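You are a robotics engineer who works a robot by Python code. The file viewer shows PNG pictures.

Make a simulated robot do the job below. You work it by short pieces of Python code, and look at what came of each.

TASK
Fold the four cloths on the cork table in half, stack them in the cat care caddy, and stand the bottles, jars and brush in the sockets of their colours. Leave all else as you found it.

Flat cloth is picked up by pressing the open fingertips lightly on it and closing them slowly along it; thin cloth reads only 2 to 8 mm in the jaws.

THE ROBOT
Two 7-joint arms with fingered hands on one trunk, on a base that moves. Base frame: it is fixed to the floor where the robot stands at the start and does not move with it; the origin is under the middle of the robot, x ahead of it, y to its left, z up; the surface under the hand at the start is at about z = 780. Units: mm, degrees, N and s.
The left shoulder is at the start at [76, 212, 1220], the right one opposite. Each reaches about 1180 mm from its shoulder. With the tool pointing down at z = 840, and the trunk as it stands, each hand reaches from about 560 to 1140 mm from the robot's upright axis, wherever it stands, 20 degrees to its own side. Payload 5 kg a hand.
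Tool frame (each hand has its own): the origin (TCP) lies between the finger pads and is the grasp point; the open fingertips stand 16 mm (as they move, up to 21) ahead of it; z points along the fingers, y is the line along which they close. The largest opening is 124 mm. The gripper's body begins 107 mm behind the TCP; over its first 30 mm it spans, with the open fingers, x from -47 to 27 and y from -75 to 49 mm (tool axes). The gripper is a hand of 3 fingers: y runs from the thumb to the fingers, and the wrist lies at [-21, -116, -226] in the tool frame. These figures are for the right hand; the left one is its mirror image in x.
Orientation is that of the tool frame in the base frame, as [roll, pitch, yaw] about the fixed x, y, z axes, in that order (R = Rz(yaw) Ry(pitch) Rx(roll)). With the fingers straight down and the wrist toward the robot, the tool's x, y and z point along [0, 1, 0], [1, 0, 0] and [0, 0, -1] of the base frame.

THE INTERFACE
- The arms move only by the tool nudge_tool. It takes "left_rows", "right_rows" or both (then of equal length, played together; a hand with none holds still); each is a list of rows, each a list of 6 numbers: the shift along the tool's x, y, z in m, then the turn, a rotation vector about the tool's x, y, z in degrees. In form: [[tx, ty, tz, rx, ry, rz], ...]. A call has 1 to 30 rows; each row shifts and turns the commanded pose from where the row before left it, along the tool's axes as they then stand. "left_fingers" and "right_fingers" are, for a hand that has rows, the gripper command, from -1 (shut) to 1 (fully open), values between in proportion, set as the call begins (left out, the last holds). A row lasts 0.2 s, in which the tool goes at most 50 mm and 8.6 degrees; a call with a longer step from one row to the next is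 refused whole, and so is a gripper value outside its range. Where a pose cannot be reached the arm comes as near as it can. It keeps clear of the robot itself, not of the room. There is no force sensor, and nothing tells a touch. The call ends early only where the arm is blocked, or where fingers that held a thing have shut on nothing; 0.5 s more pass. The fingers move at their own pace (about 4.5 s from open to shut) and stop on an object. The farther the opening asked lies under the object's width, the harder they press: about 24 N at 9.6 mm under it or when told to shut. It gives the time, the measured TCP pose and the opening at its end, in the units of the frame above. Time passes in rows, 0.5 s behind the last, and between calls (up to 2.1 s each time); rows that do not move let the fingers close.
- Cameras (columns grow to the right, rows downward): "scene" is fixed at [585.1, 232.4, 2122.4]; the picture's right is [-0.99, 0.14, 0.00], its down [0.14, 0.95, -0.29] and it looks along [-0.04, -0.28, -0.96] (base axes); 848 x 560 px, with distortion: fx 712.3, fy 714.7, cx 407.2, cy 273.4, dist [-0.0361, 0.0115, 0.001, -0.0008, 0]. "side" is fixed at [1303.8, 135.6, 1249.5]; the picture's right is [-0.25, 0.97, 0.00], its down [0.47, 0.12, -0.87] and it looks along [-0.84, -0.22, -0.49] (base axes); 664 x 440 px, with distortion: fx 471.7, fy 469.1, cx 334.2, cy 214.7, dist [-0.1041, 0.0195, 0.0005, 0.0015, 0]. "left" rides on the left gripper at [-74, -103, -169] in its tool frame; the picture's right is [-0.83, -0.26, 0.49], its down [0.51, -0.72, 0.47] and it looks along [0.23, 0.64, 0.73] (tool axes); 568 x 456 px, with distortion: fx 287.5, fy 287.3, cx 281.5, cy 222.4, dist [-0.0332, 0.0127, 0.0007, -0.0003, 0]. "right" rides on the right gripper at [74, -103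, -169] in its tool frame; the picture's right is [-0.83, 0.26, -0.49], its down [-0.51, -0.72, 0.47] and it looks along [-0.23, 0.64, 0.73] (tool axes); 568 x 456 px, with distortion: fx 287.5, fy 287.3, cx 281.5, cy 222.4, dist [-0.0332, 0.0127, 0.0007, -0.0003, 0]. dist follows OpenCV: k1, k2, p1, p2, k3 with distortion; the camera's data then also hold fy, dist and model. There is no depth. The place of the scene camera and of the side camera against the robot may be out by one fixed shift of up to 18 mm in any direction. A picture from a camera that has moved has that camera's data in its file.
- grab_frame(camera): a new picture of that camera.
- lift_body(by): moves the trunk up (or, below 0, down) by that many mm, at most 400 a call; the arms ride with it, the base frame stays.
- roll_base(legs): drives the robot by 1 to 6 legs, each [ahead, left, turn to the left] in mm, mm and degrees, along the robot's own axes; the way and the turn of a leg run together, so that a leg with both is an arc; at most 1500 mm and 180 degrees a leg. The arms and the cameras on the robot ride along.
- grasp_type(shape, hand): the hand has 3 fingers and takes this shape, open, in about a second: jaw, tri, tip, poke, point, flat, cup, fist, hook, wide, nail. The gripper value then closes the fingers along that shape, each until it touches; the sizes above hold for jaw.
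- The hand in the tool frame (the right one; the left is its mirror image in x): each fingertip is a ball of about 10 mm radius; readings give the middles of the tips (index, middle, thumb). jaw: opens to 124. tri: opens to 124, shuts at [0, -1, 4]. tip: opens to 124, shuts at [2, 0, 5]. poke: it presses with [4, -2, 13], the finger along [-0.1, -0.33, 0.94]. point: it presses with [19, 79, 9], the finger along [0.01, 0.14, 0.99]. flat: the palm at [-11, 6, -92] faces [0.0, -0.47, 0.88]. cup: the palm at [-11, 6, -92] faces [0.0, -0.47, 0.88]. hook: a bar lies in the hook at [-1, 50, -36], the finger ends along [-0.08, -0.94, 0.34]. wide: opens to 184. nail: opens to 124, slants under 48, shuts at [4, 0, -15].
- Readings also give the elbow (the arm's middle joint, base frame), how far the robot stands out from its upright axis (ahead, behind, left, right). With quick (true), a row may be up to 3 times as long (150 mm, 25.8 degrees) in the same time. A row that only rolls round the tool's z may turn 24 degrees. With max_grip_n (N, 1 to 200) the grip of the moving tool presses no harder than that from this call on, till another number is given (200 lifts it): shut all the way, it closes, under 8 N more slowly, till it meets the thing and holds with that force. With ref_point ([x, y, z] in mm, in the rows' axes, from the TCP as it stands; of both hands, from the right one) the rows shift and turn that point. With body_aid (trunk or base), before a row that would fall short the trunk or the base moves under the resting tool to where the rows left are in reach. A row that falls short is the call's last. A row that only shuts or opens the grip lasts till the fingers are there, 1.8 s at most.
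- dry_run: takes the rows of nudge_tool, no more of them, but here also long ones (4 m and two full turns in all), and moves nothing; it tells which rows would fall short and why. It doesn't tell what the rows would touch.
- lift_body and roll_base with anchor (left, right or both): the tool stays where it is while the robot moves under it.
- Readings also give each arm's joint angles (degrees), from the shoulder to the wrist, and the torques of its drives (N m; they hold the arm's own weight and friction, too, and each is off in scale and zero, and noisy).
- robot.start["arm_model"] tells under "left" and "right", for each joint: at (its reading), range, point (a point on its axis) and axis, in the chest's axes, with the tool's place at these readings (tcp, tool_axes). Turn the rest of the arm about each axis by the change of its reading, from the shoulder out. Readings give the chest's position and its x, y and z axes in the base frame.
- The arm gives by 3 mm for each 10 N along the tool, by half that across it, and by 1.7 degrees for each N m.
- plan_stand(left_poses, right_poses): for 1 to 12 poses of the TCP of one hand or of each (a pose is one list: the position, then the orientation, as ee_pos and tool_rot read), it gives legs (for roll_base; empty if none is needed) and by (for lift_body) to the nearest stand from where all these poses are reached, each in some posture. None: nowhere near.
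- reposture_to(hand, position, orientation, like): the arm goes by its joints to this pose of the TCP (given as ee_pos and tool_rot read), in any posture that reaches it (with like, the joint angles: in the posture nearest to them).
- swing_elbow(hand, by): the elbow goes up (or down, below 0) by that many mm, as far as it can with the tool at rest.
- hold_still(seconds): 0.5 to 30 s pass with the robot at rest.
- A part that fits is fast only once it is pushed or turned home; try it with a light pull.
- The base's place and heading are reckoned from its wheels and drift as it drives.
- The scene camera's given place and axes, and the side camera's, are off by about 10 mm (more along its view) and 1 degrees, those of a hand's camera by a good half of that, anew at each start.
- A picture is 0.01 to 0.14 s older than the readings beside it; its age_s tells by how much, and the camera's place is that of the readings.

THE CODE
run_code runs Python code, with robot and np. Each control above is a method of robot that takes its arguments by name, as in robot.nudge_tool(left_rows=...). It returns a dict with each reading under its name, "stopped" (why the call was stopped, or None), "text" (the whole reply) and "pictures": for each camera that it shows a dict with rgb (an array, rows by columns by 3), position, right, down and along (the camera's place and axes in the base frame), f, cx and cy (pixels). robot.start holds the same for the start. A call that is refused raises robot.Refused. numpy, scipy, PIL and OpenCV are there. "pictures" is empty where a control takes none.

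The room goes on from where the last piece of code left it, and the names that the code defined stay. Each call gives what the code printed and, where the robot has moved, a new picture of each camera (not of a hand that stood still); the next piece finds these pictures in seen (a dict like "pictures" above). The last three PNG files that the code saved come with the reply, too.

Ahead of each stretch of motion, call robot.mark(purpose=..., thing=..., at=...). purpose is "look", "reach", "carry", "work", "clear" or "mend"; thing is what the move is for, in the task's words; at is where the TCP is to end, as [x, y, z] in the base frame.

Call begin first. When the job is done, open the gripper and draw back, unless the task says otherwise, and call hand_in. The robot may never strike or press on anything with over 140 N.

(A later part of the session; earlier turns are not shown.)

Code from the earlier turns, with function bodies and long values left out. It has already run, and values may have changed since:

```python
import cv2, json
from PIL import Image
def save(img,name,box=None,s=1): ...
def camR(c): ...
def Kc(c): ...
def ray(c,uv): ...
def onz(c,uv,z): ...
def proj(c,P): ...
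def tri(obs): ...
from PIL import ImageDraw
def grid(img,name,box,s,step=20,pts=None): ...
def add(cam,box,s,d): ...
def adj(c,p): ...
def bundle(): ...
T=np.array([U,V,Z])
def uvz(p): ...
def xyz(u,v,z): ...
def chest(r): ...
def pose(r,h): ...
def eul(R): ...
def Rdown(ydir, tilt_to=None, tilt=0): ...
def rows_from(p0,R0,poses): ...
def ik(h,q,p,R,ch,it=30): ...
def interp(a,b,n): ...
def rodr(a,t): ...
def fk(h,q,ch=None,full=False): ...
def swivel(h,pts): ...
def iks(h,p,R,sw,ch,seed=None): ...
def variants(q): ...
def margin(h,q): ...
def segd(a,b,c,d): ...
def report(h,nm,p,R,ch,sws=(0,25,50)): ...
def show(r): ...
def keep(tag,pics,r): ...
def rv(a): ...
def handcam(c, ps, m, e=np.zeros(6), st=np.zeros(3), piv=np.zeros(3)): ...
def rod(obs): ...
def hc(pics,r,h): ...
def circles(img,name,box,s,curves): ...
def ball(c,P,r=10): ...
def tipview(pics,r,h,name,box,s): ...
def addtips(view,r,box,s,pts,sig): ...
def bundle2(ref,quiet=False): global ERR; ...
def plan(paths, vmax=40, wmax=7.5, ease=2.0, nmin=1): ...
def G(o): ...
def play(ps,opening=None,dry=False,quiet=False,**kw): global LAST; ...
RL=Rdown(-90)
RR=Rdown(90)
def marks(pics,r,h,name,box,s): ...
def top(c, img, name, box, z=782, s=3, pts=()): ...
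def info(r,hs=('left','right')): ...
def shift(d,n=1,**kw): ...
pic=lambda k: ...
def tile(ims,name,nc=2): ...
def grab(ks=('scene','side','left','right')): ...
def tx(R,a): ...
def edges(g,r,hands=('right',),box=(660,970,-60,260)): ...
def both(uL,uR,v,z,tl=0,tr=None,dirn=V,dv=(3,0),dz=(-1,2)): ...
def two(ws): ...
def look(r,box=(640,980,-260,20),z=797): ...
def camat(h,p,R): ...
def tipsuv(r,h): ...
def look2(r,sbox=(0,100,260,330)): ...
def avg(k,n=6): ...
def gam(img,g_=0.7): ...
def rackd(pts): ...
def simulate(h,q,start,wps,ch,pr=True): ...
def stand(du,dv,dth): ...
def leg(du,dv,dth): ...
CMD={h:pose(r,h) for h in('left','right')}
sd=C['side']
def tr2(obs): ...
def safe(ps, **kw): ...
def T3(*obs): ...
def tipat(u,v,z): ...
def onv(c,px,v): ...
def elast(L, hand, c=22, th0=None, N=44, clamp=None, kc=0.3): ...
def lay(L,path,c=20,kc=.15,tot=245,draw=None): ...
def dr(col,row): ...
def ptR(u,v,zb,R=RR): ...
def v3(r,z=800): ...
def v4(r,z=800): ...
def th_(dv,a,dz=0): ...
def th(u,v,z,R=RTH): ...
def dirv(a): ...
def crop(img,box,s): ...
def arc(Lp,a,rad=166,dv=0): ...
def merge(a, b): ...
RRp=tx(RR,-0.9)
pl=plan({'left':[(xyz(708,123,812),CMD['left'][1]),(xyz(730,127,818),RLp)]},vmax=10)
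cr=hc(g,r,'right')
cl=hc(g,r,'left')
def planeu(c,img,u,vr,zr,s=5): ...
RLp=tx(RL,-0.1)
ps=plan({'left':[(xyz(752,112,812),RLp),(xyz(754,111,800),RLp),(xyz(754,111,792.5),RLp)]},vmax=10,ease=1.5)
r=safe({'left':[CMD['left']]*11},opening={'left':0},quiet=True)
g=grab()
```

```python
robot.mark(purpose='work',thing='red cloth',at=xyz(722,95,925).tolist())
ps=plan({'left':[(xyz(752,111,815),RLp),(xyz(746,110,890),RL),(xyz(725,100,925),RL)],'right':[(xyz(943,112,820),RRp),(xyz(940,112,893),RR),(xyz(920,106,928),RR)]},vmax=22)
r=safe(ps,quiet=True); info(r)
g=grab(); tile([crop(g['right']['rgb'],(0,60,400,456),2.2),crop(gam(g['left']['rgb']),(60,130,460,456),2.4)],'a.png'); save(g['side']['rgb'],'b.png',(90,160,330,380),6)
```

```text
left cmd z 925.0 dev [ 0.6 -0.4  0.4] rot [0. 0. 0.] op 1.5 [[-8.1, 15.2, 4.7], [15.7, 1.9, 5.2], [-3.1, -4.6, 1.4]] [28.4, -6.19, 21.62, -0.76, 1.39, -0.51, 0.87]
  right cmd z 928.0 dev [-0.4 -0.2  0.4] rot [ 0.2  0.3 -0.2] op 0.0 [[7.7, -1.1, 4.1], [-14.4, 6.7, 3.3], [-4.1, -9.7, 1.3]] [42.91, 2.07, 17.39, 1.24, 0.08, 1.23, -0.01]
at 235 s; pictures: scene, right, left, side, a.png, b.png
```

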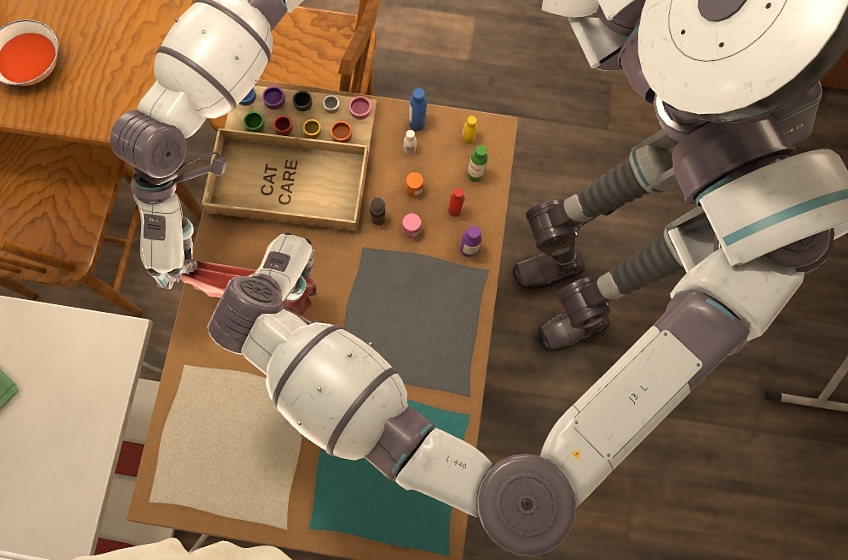

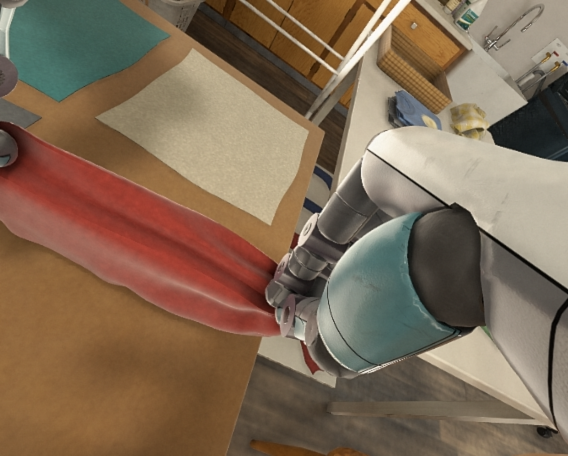

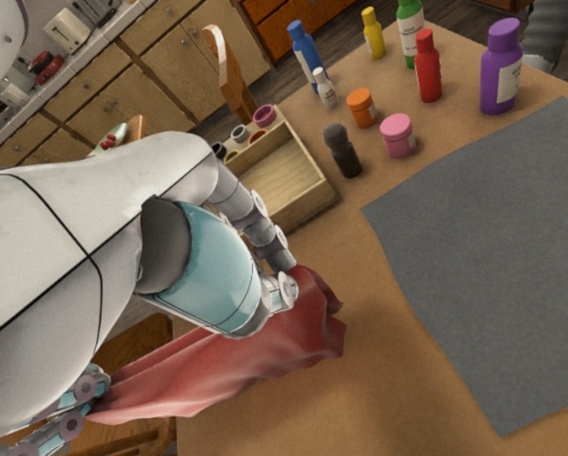

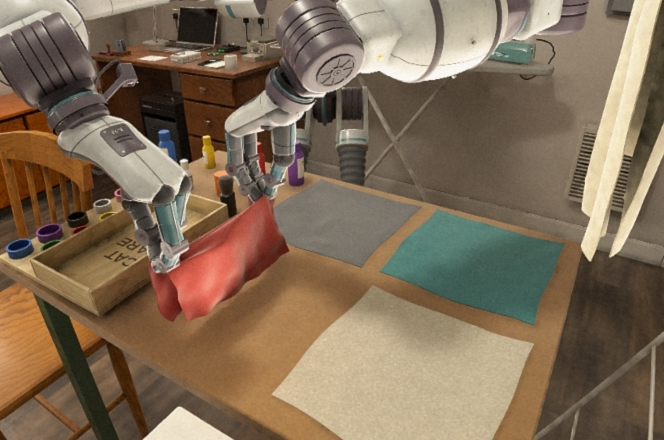

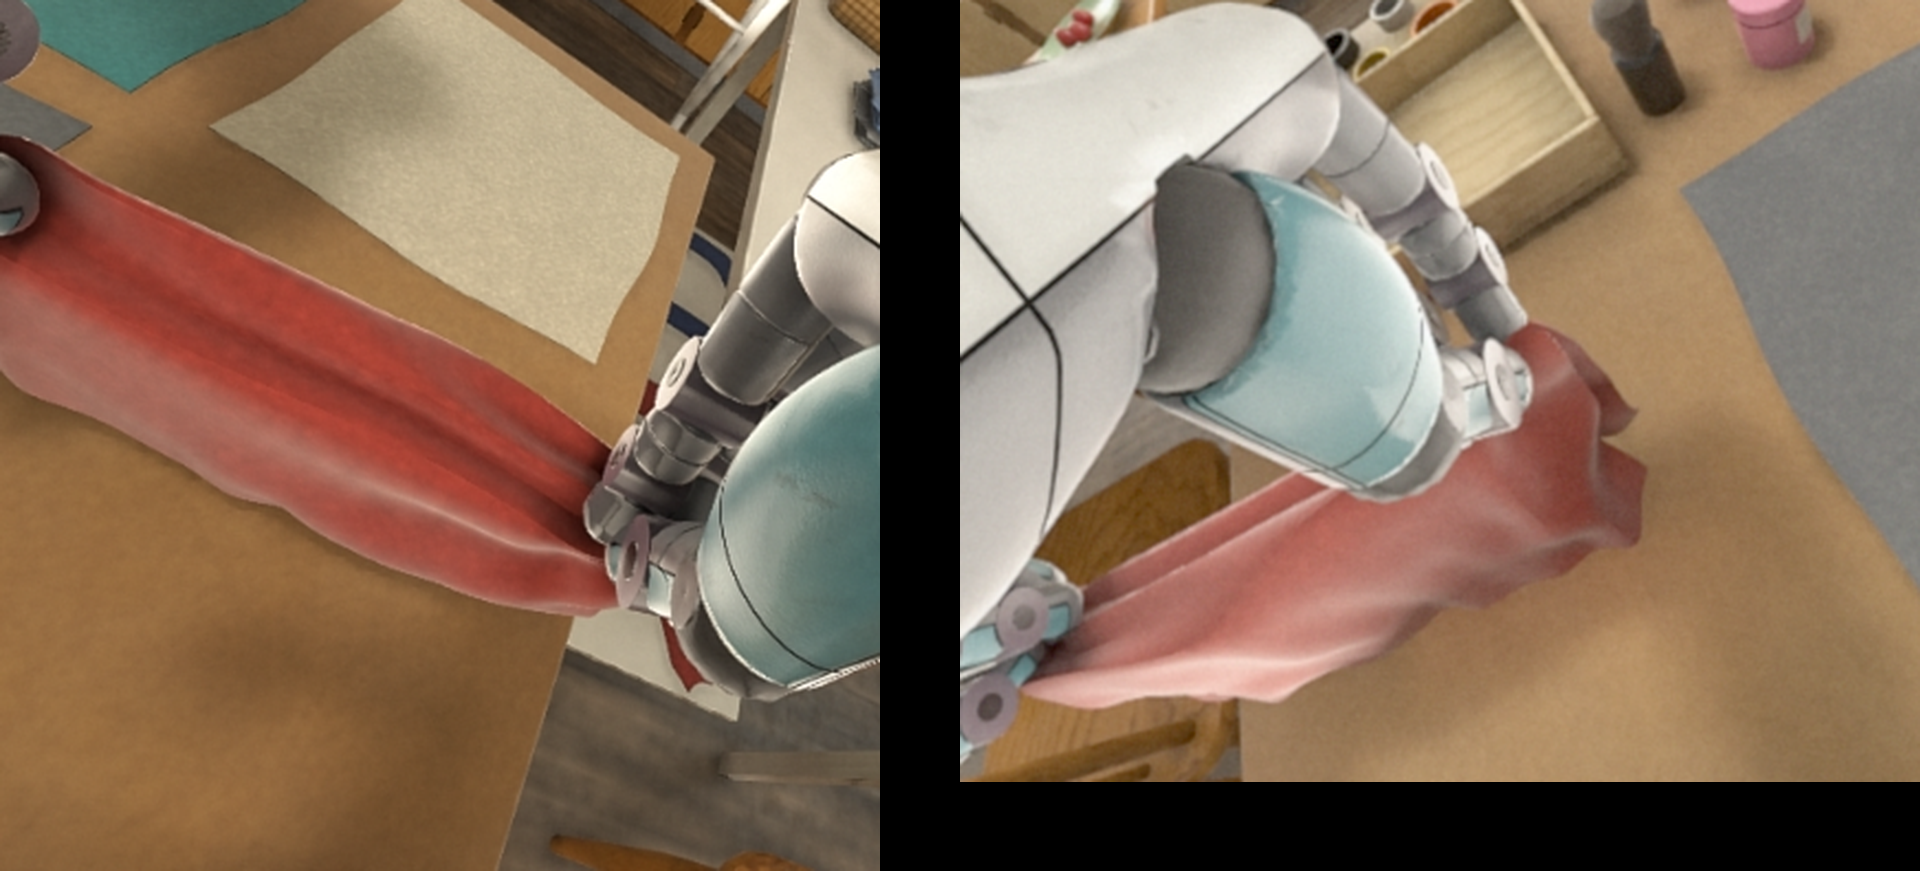

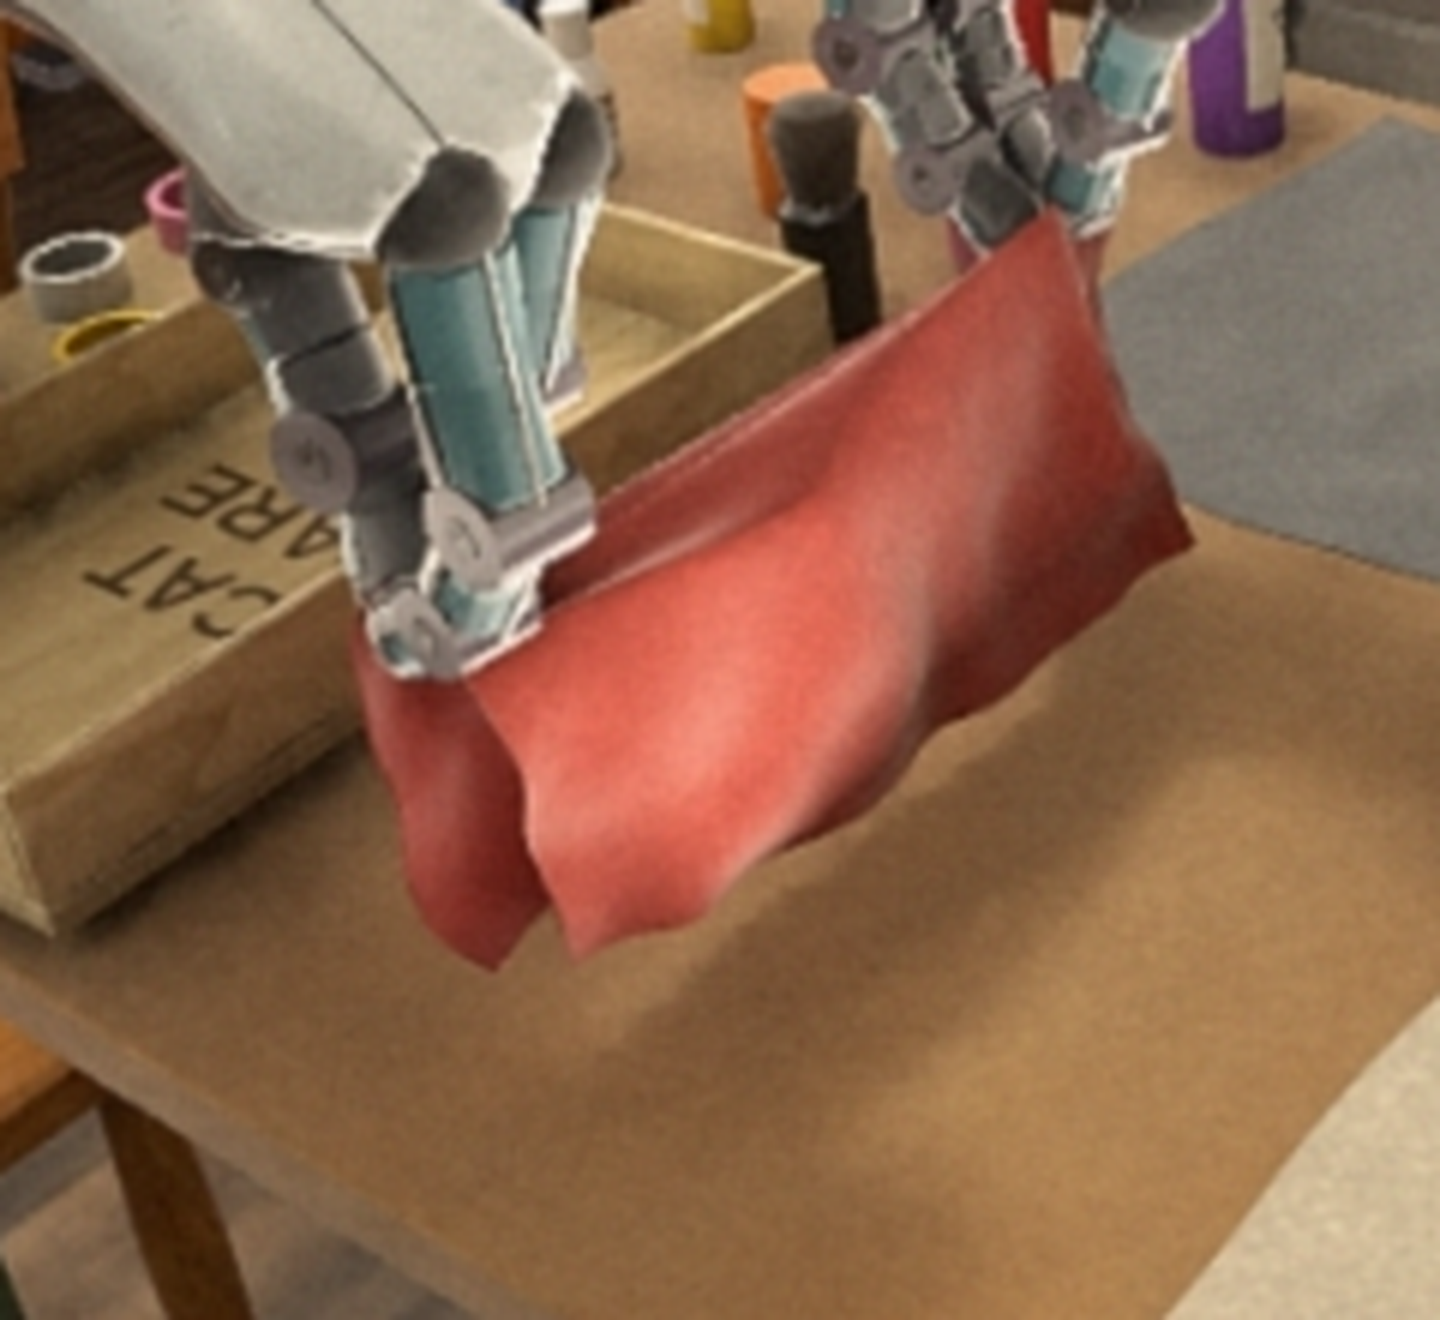

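```python
robot.mark(purpose='carry',thing='red cloth',at=xyz(716,-165,828).tolist())
def both(ul,ur,pts,RLx=None,RRx=None,dv=9.5,dz=3):
    return {'left':[(xyz(ul,v,z),RL if RLx is None else RLx) for v,z in pts],'right':[(xyz(ur,v+dv,z+dz),RR if RRx is None else RRx) for v,z in pts]}
ps=plan(both(716,910,[(10,905),(-52,886),(-95,860),(-125,842)]),vmax=22)
if play(ps,dry=True):
    r=safe(ps,quiet=True); info(r); g=v4(r,z=815)
```

```text
dry 14 every row is in reach
  left cmd z 842.0 dev [ 0.8 -0.6  0.1] rot [-0.  -0.1 -0.1] op 1.1 [[-8.1, 15.2, 4.7], [16.5, 0.8, 4.1], [-3.1, -4.6, 1.4]] [26.61, -6.69, 22.58, 0.39, 0.91, 0.34, 0.71]
  right cmd z 845.0 dev [-0.1  0.1  0.9] rot [-0.1  0.1 -0.1] op 0.0 [[7.7, -1.1, 4.1], [-14.4, 6.7, 3.3], [-4.1, -9.7, 1.3]] [33.0, 6.34, 17.06, 2.32, 0.49, 0.89, 0.11]
at 240 s; pictures: scene, right, left, side, c.png, a.png, b.png
```

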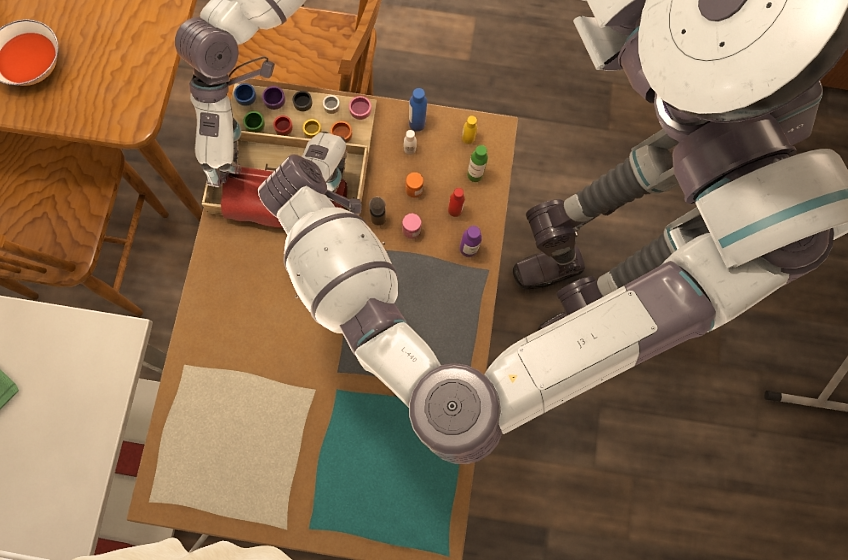

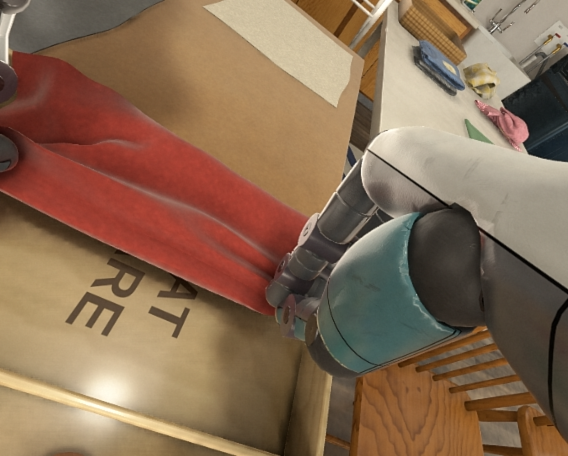

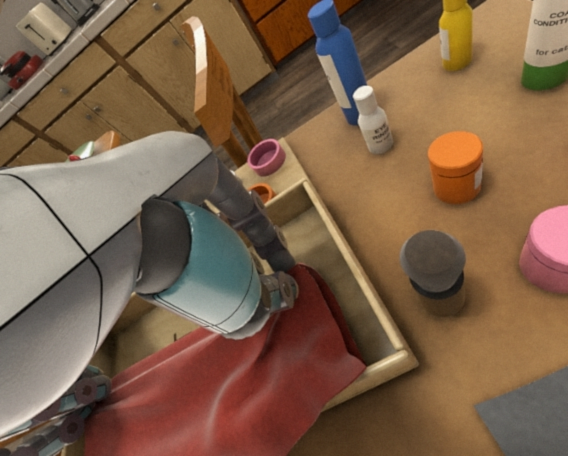

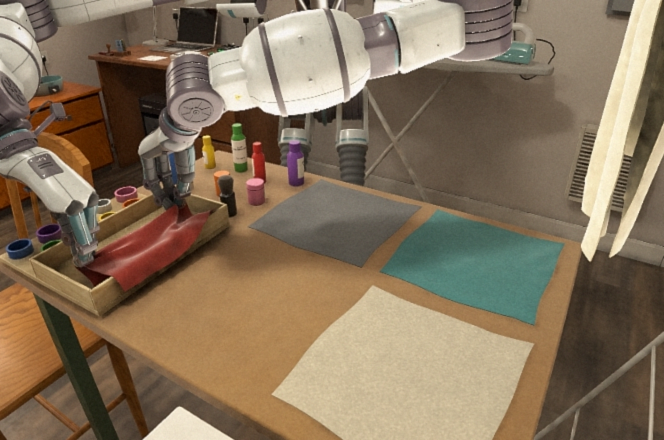

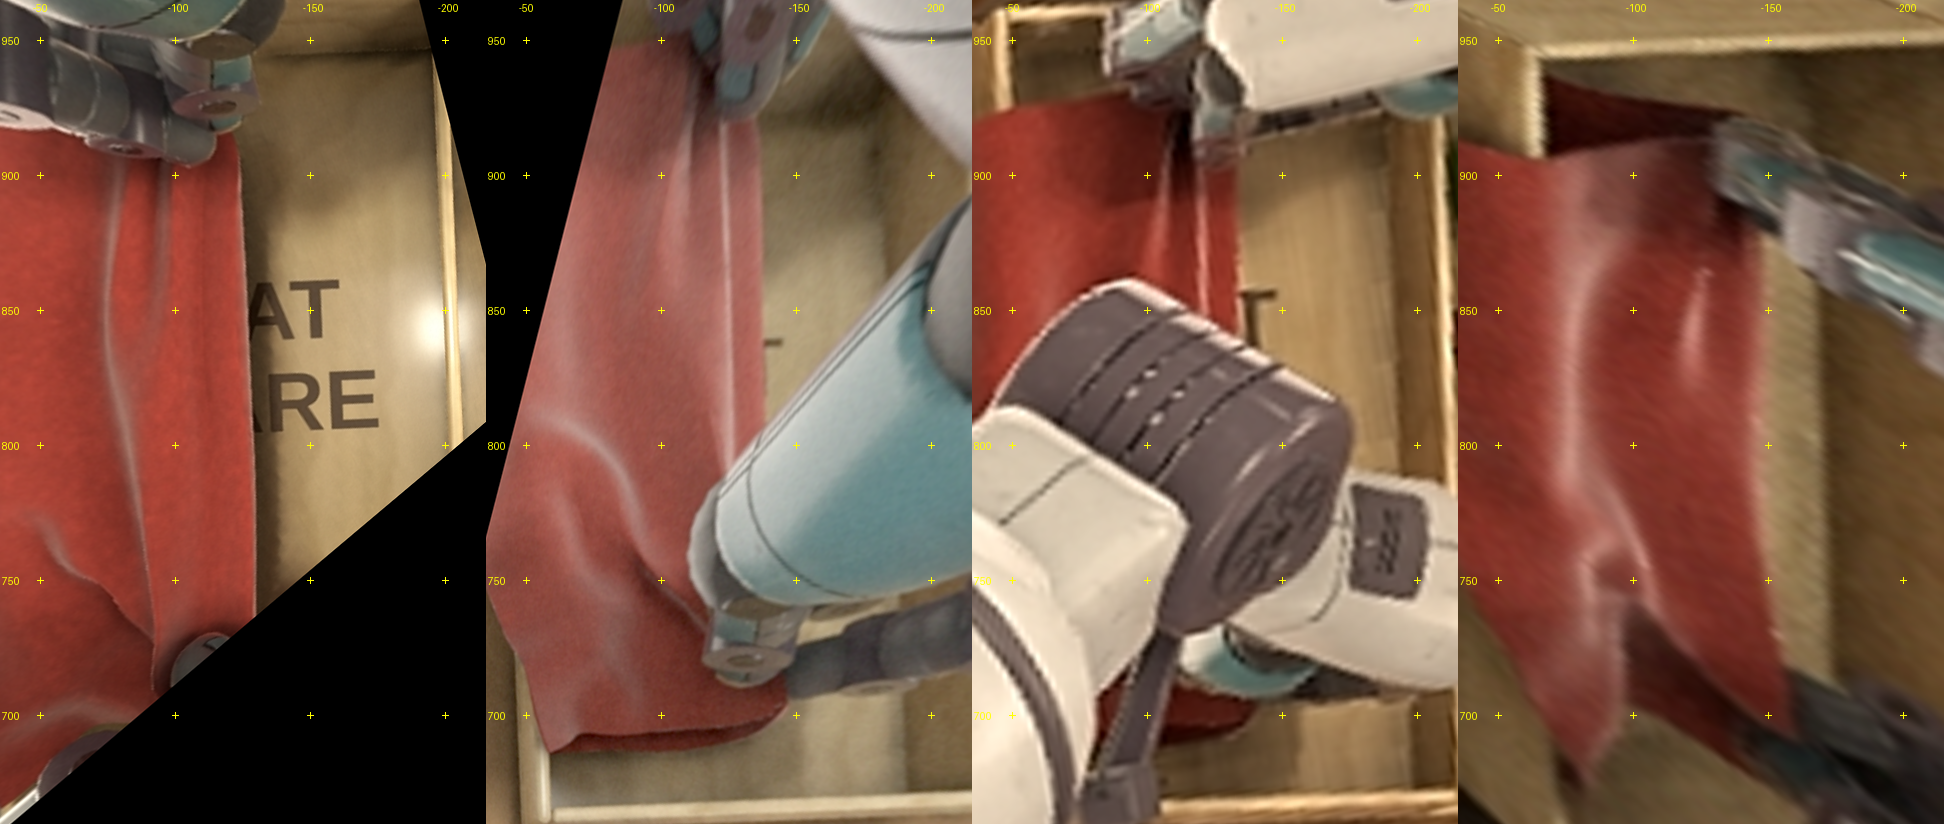

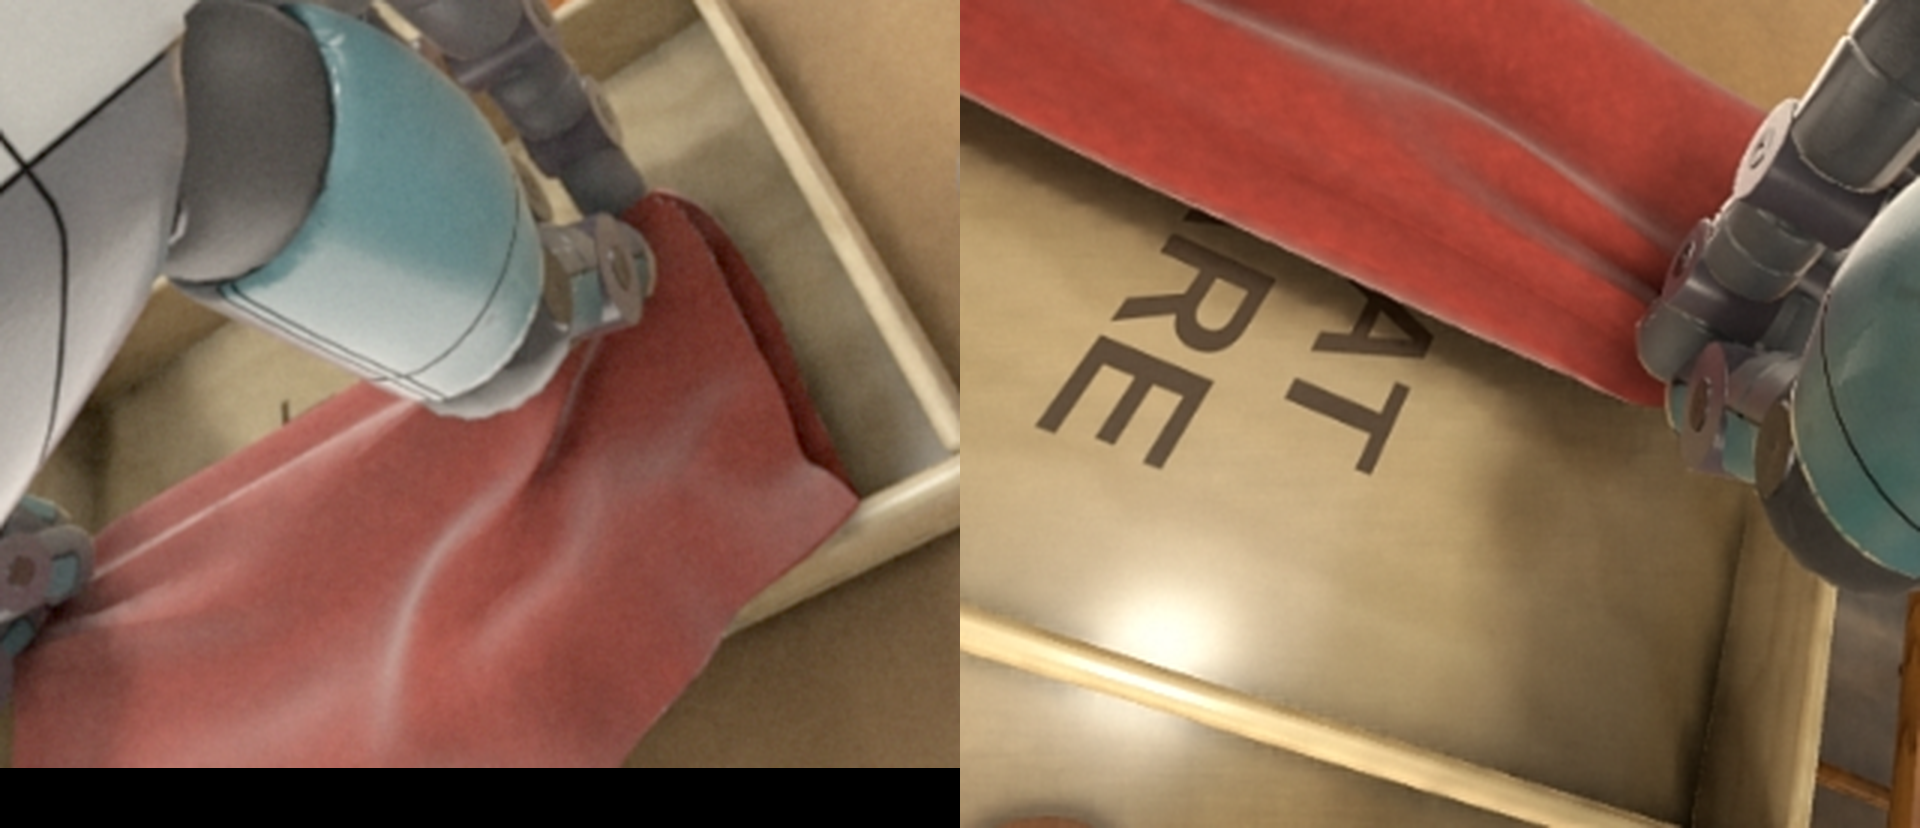

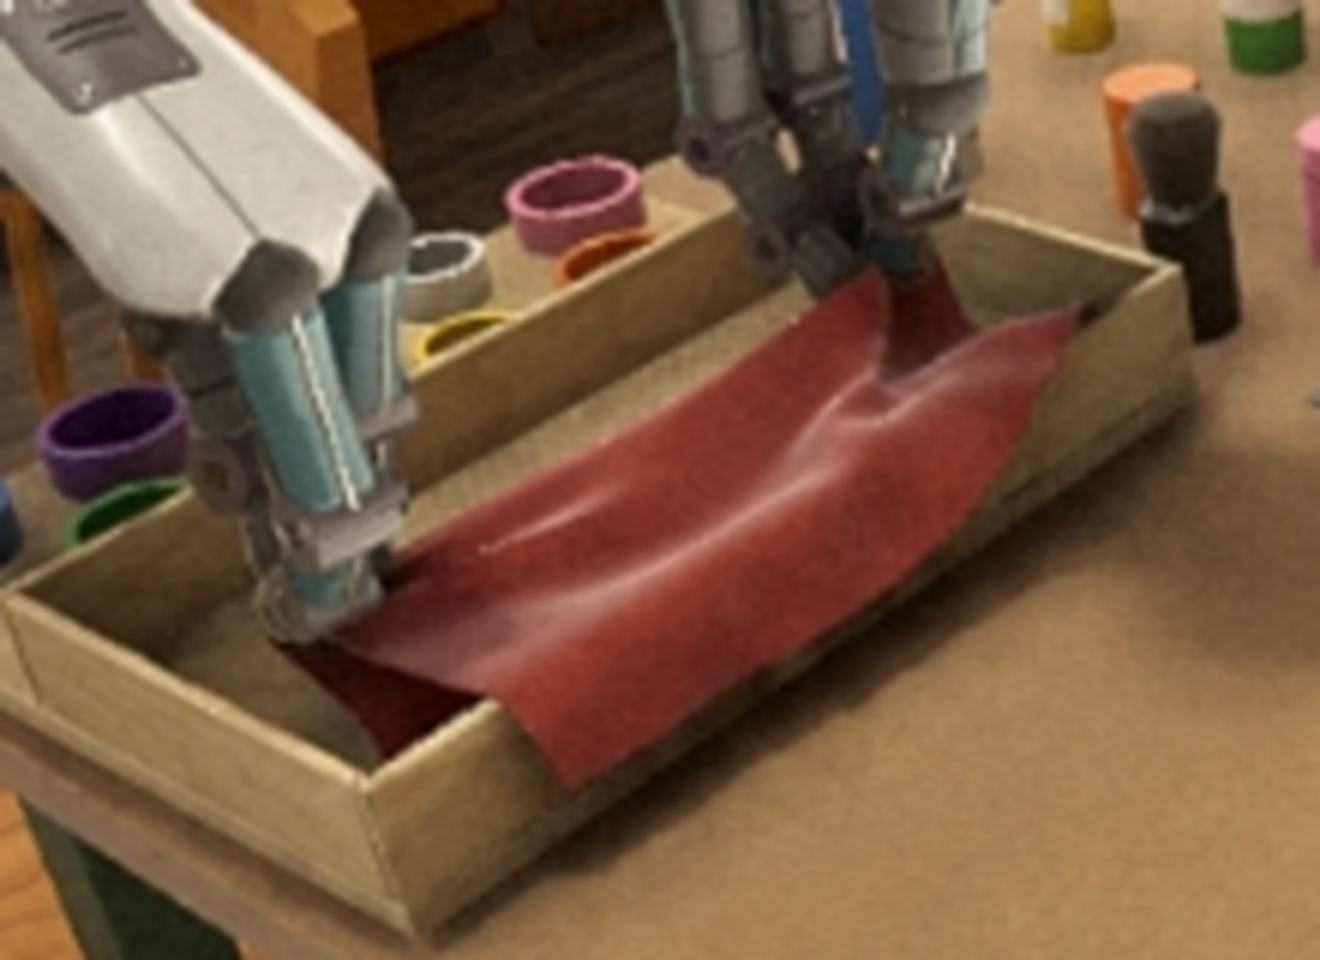

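```python
ps=plan({'left':[(xyz(717,-150,838),RL),(xyz(717,-168,828),RL)],'right':[(xyz(911,-143,841),RR),(xyz(911,-163,830),RR)]},vmax=12,ease=1.5)
r=safe(ps,quiet=True); info(r); g=v4(r,z=803)
```

```text
left cmd z 828.0 dev [ 0.4 -0.8 -0.4] rot [ 0.  -0.1 -0. ] op 1.1 [[-8.1, 15.2, 4.7], [16.5, 0.8, 4.1], [-3.1, -4.6, 1.4]] [26.65, -7.59, 22.04, -0.18, 0.85, 0.29, 0.87]
  right cmd z 830.0 dev [-0.3 -0.2  0.3] rot [-0.1  0.1 -0.1] op 0.0 [[7.7, -1.1, 4.1], [-14.4, 6.7, 3.3], [-4.1, -9.7, 1.3]] [31.05, 8.56, 17.22, 3.6, 0.57, 0.85, 0.18]
at 241 s; pictures: scene, right, left, side, c.png, a.png, b.png
```

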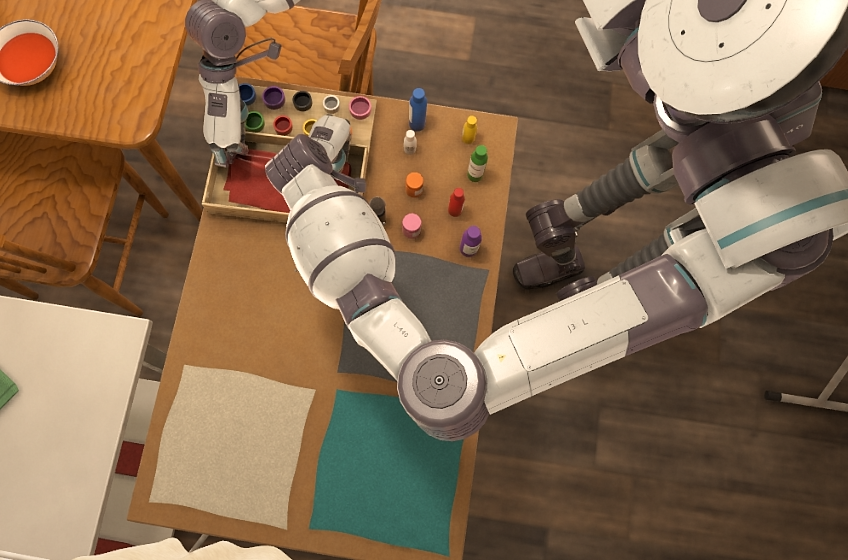

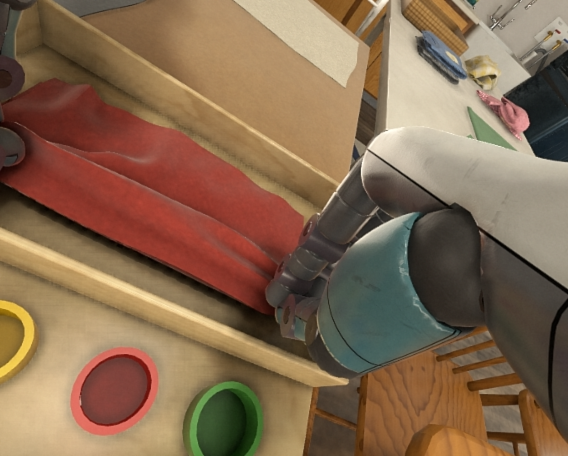

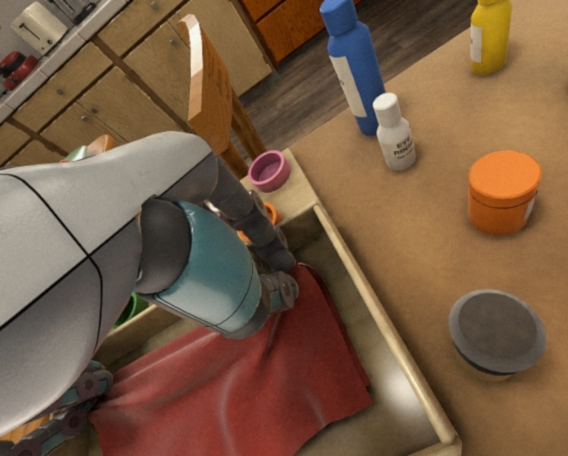

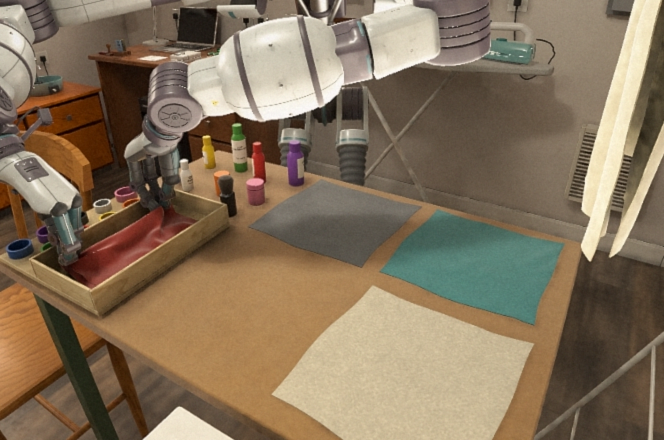

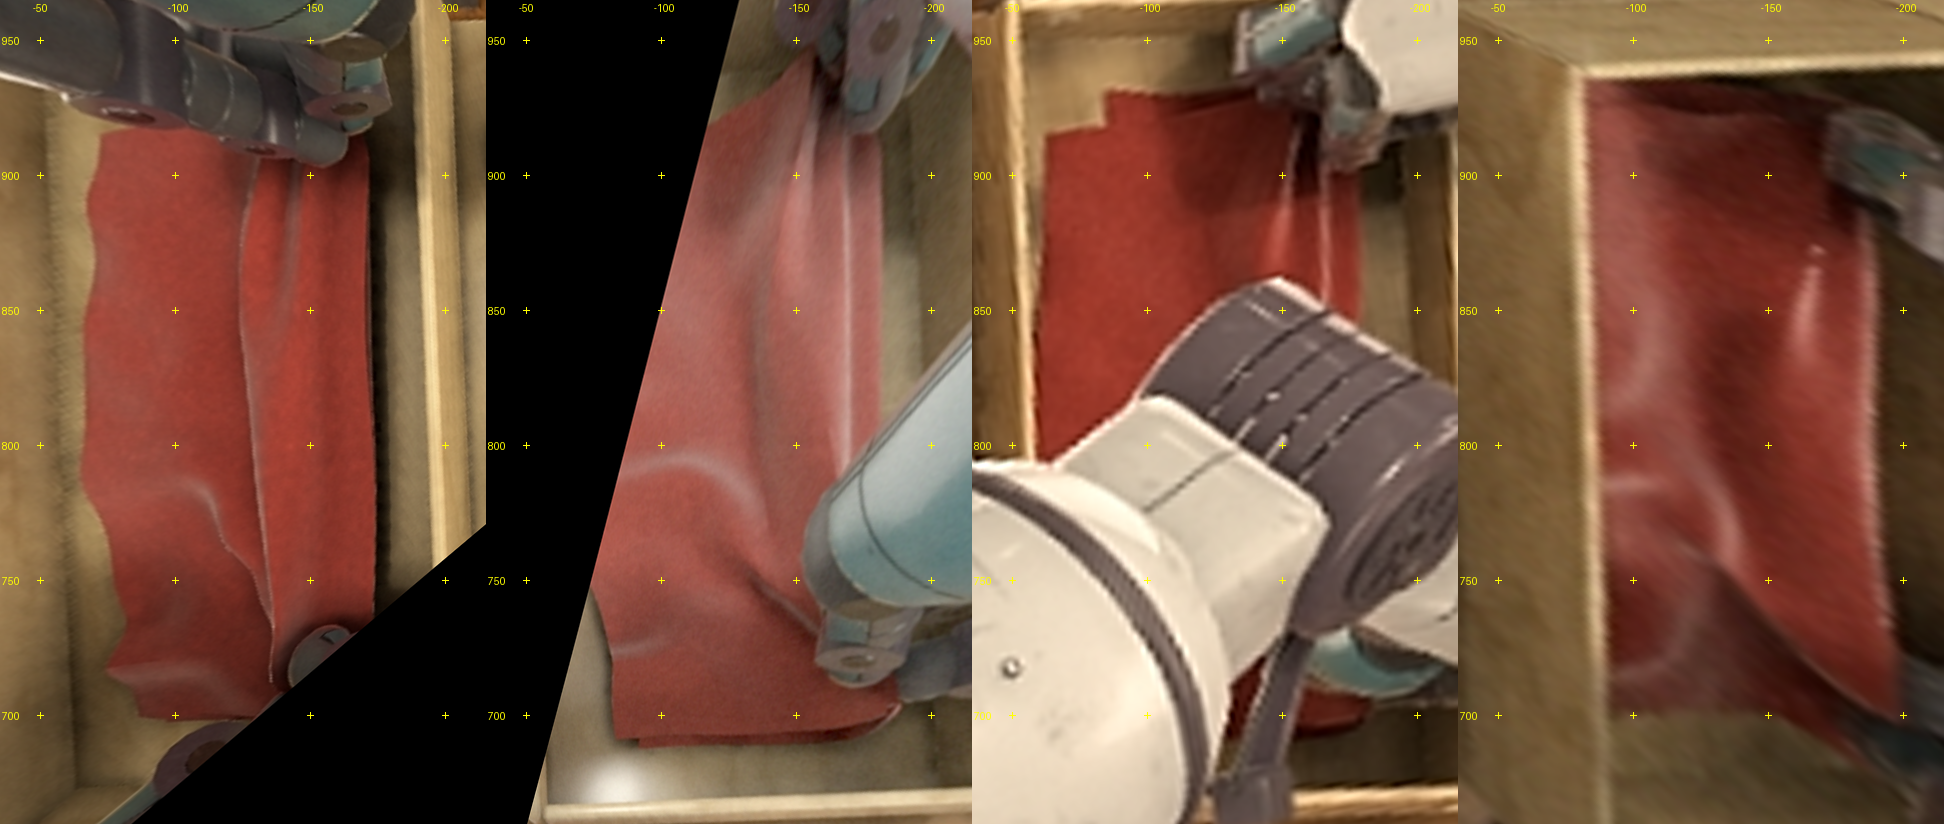

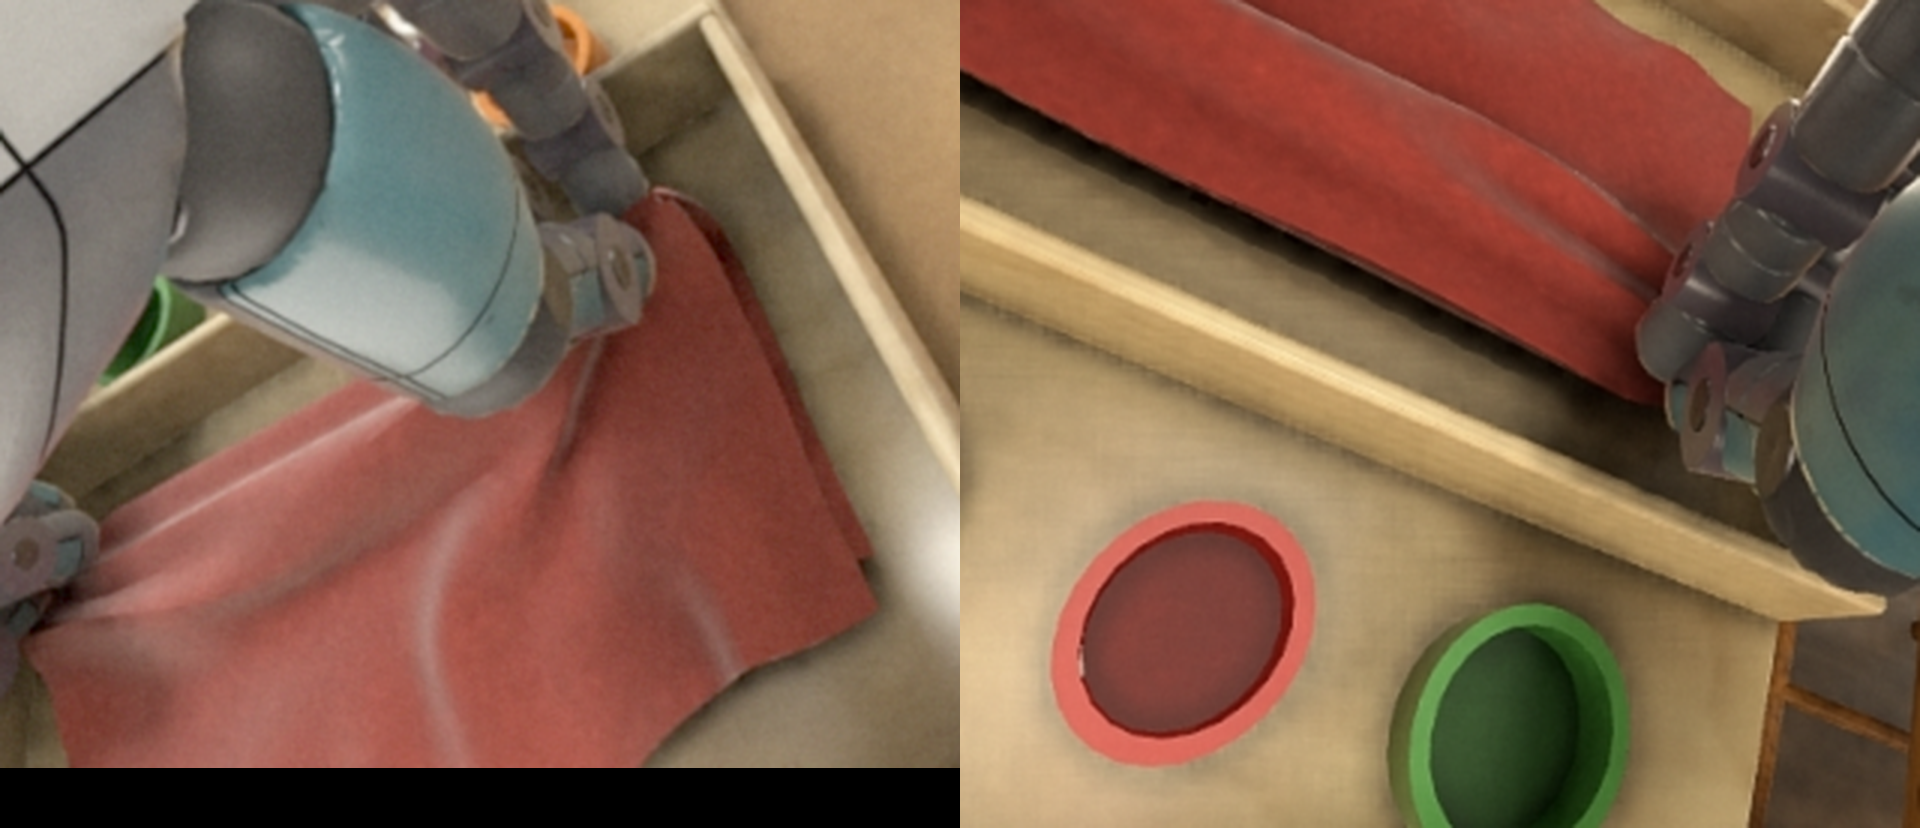

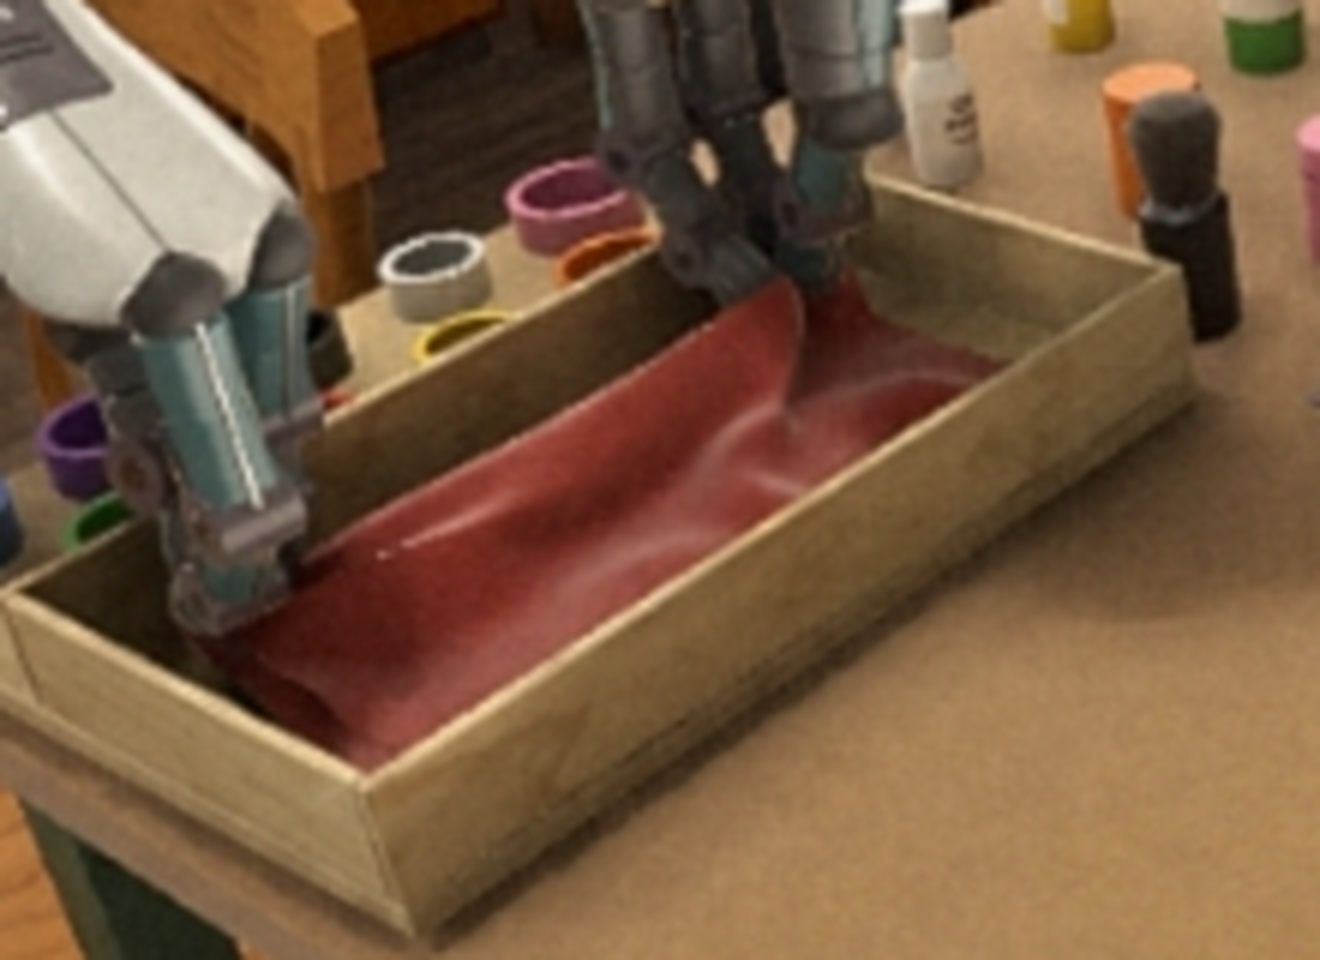

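```python
robot.mark(purpose='clear',thing='red cloth',at=xyz(717,-165,880).tolist())
ps={'left':[(xyz(717,-168-0.4*i,828-0.5*i),RL) for i in range(1,7)],'right':[(xyz(911,-163-0.3*i,830-0.5*i),RR) for i in range(1,7)]}
r=safe(ps,opening=20,quiet=True); info(r); g=v4(r,z=800)
```

```text
left cmd z 825.0 dev [-0.3 -0.6  0.2] rot [-0.1 -0.1 -0. ] op 18.6 [[-9.1, 19.4, 4.4], [16.3, 20.5, 5.0], [-0.8, -21.1, 4.1]] [27.38, -8.59, 22.83, -0.72, 0.48, 0.57, 0.75]
  right cmd z 827.0 dev [0.1 0.3 0.6] rot [-0.1  0.  -0. ] op 19.0 [[8.8, 19.4, 5.2], [-14.9, 19.8, 4.8], [0.5, -19.9, 3.8]] [29.86, 6.87, 16.96, 3.67, 0.89, 0.58, 0.14]
at 244 s; pictures: scene, right, left, side, c.png, a.png, b.png
```

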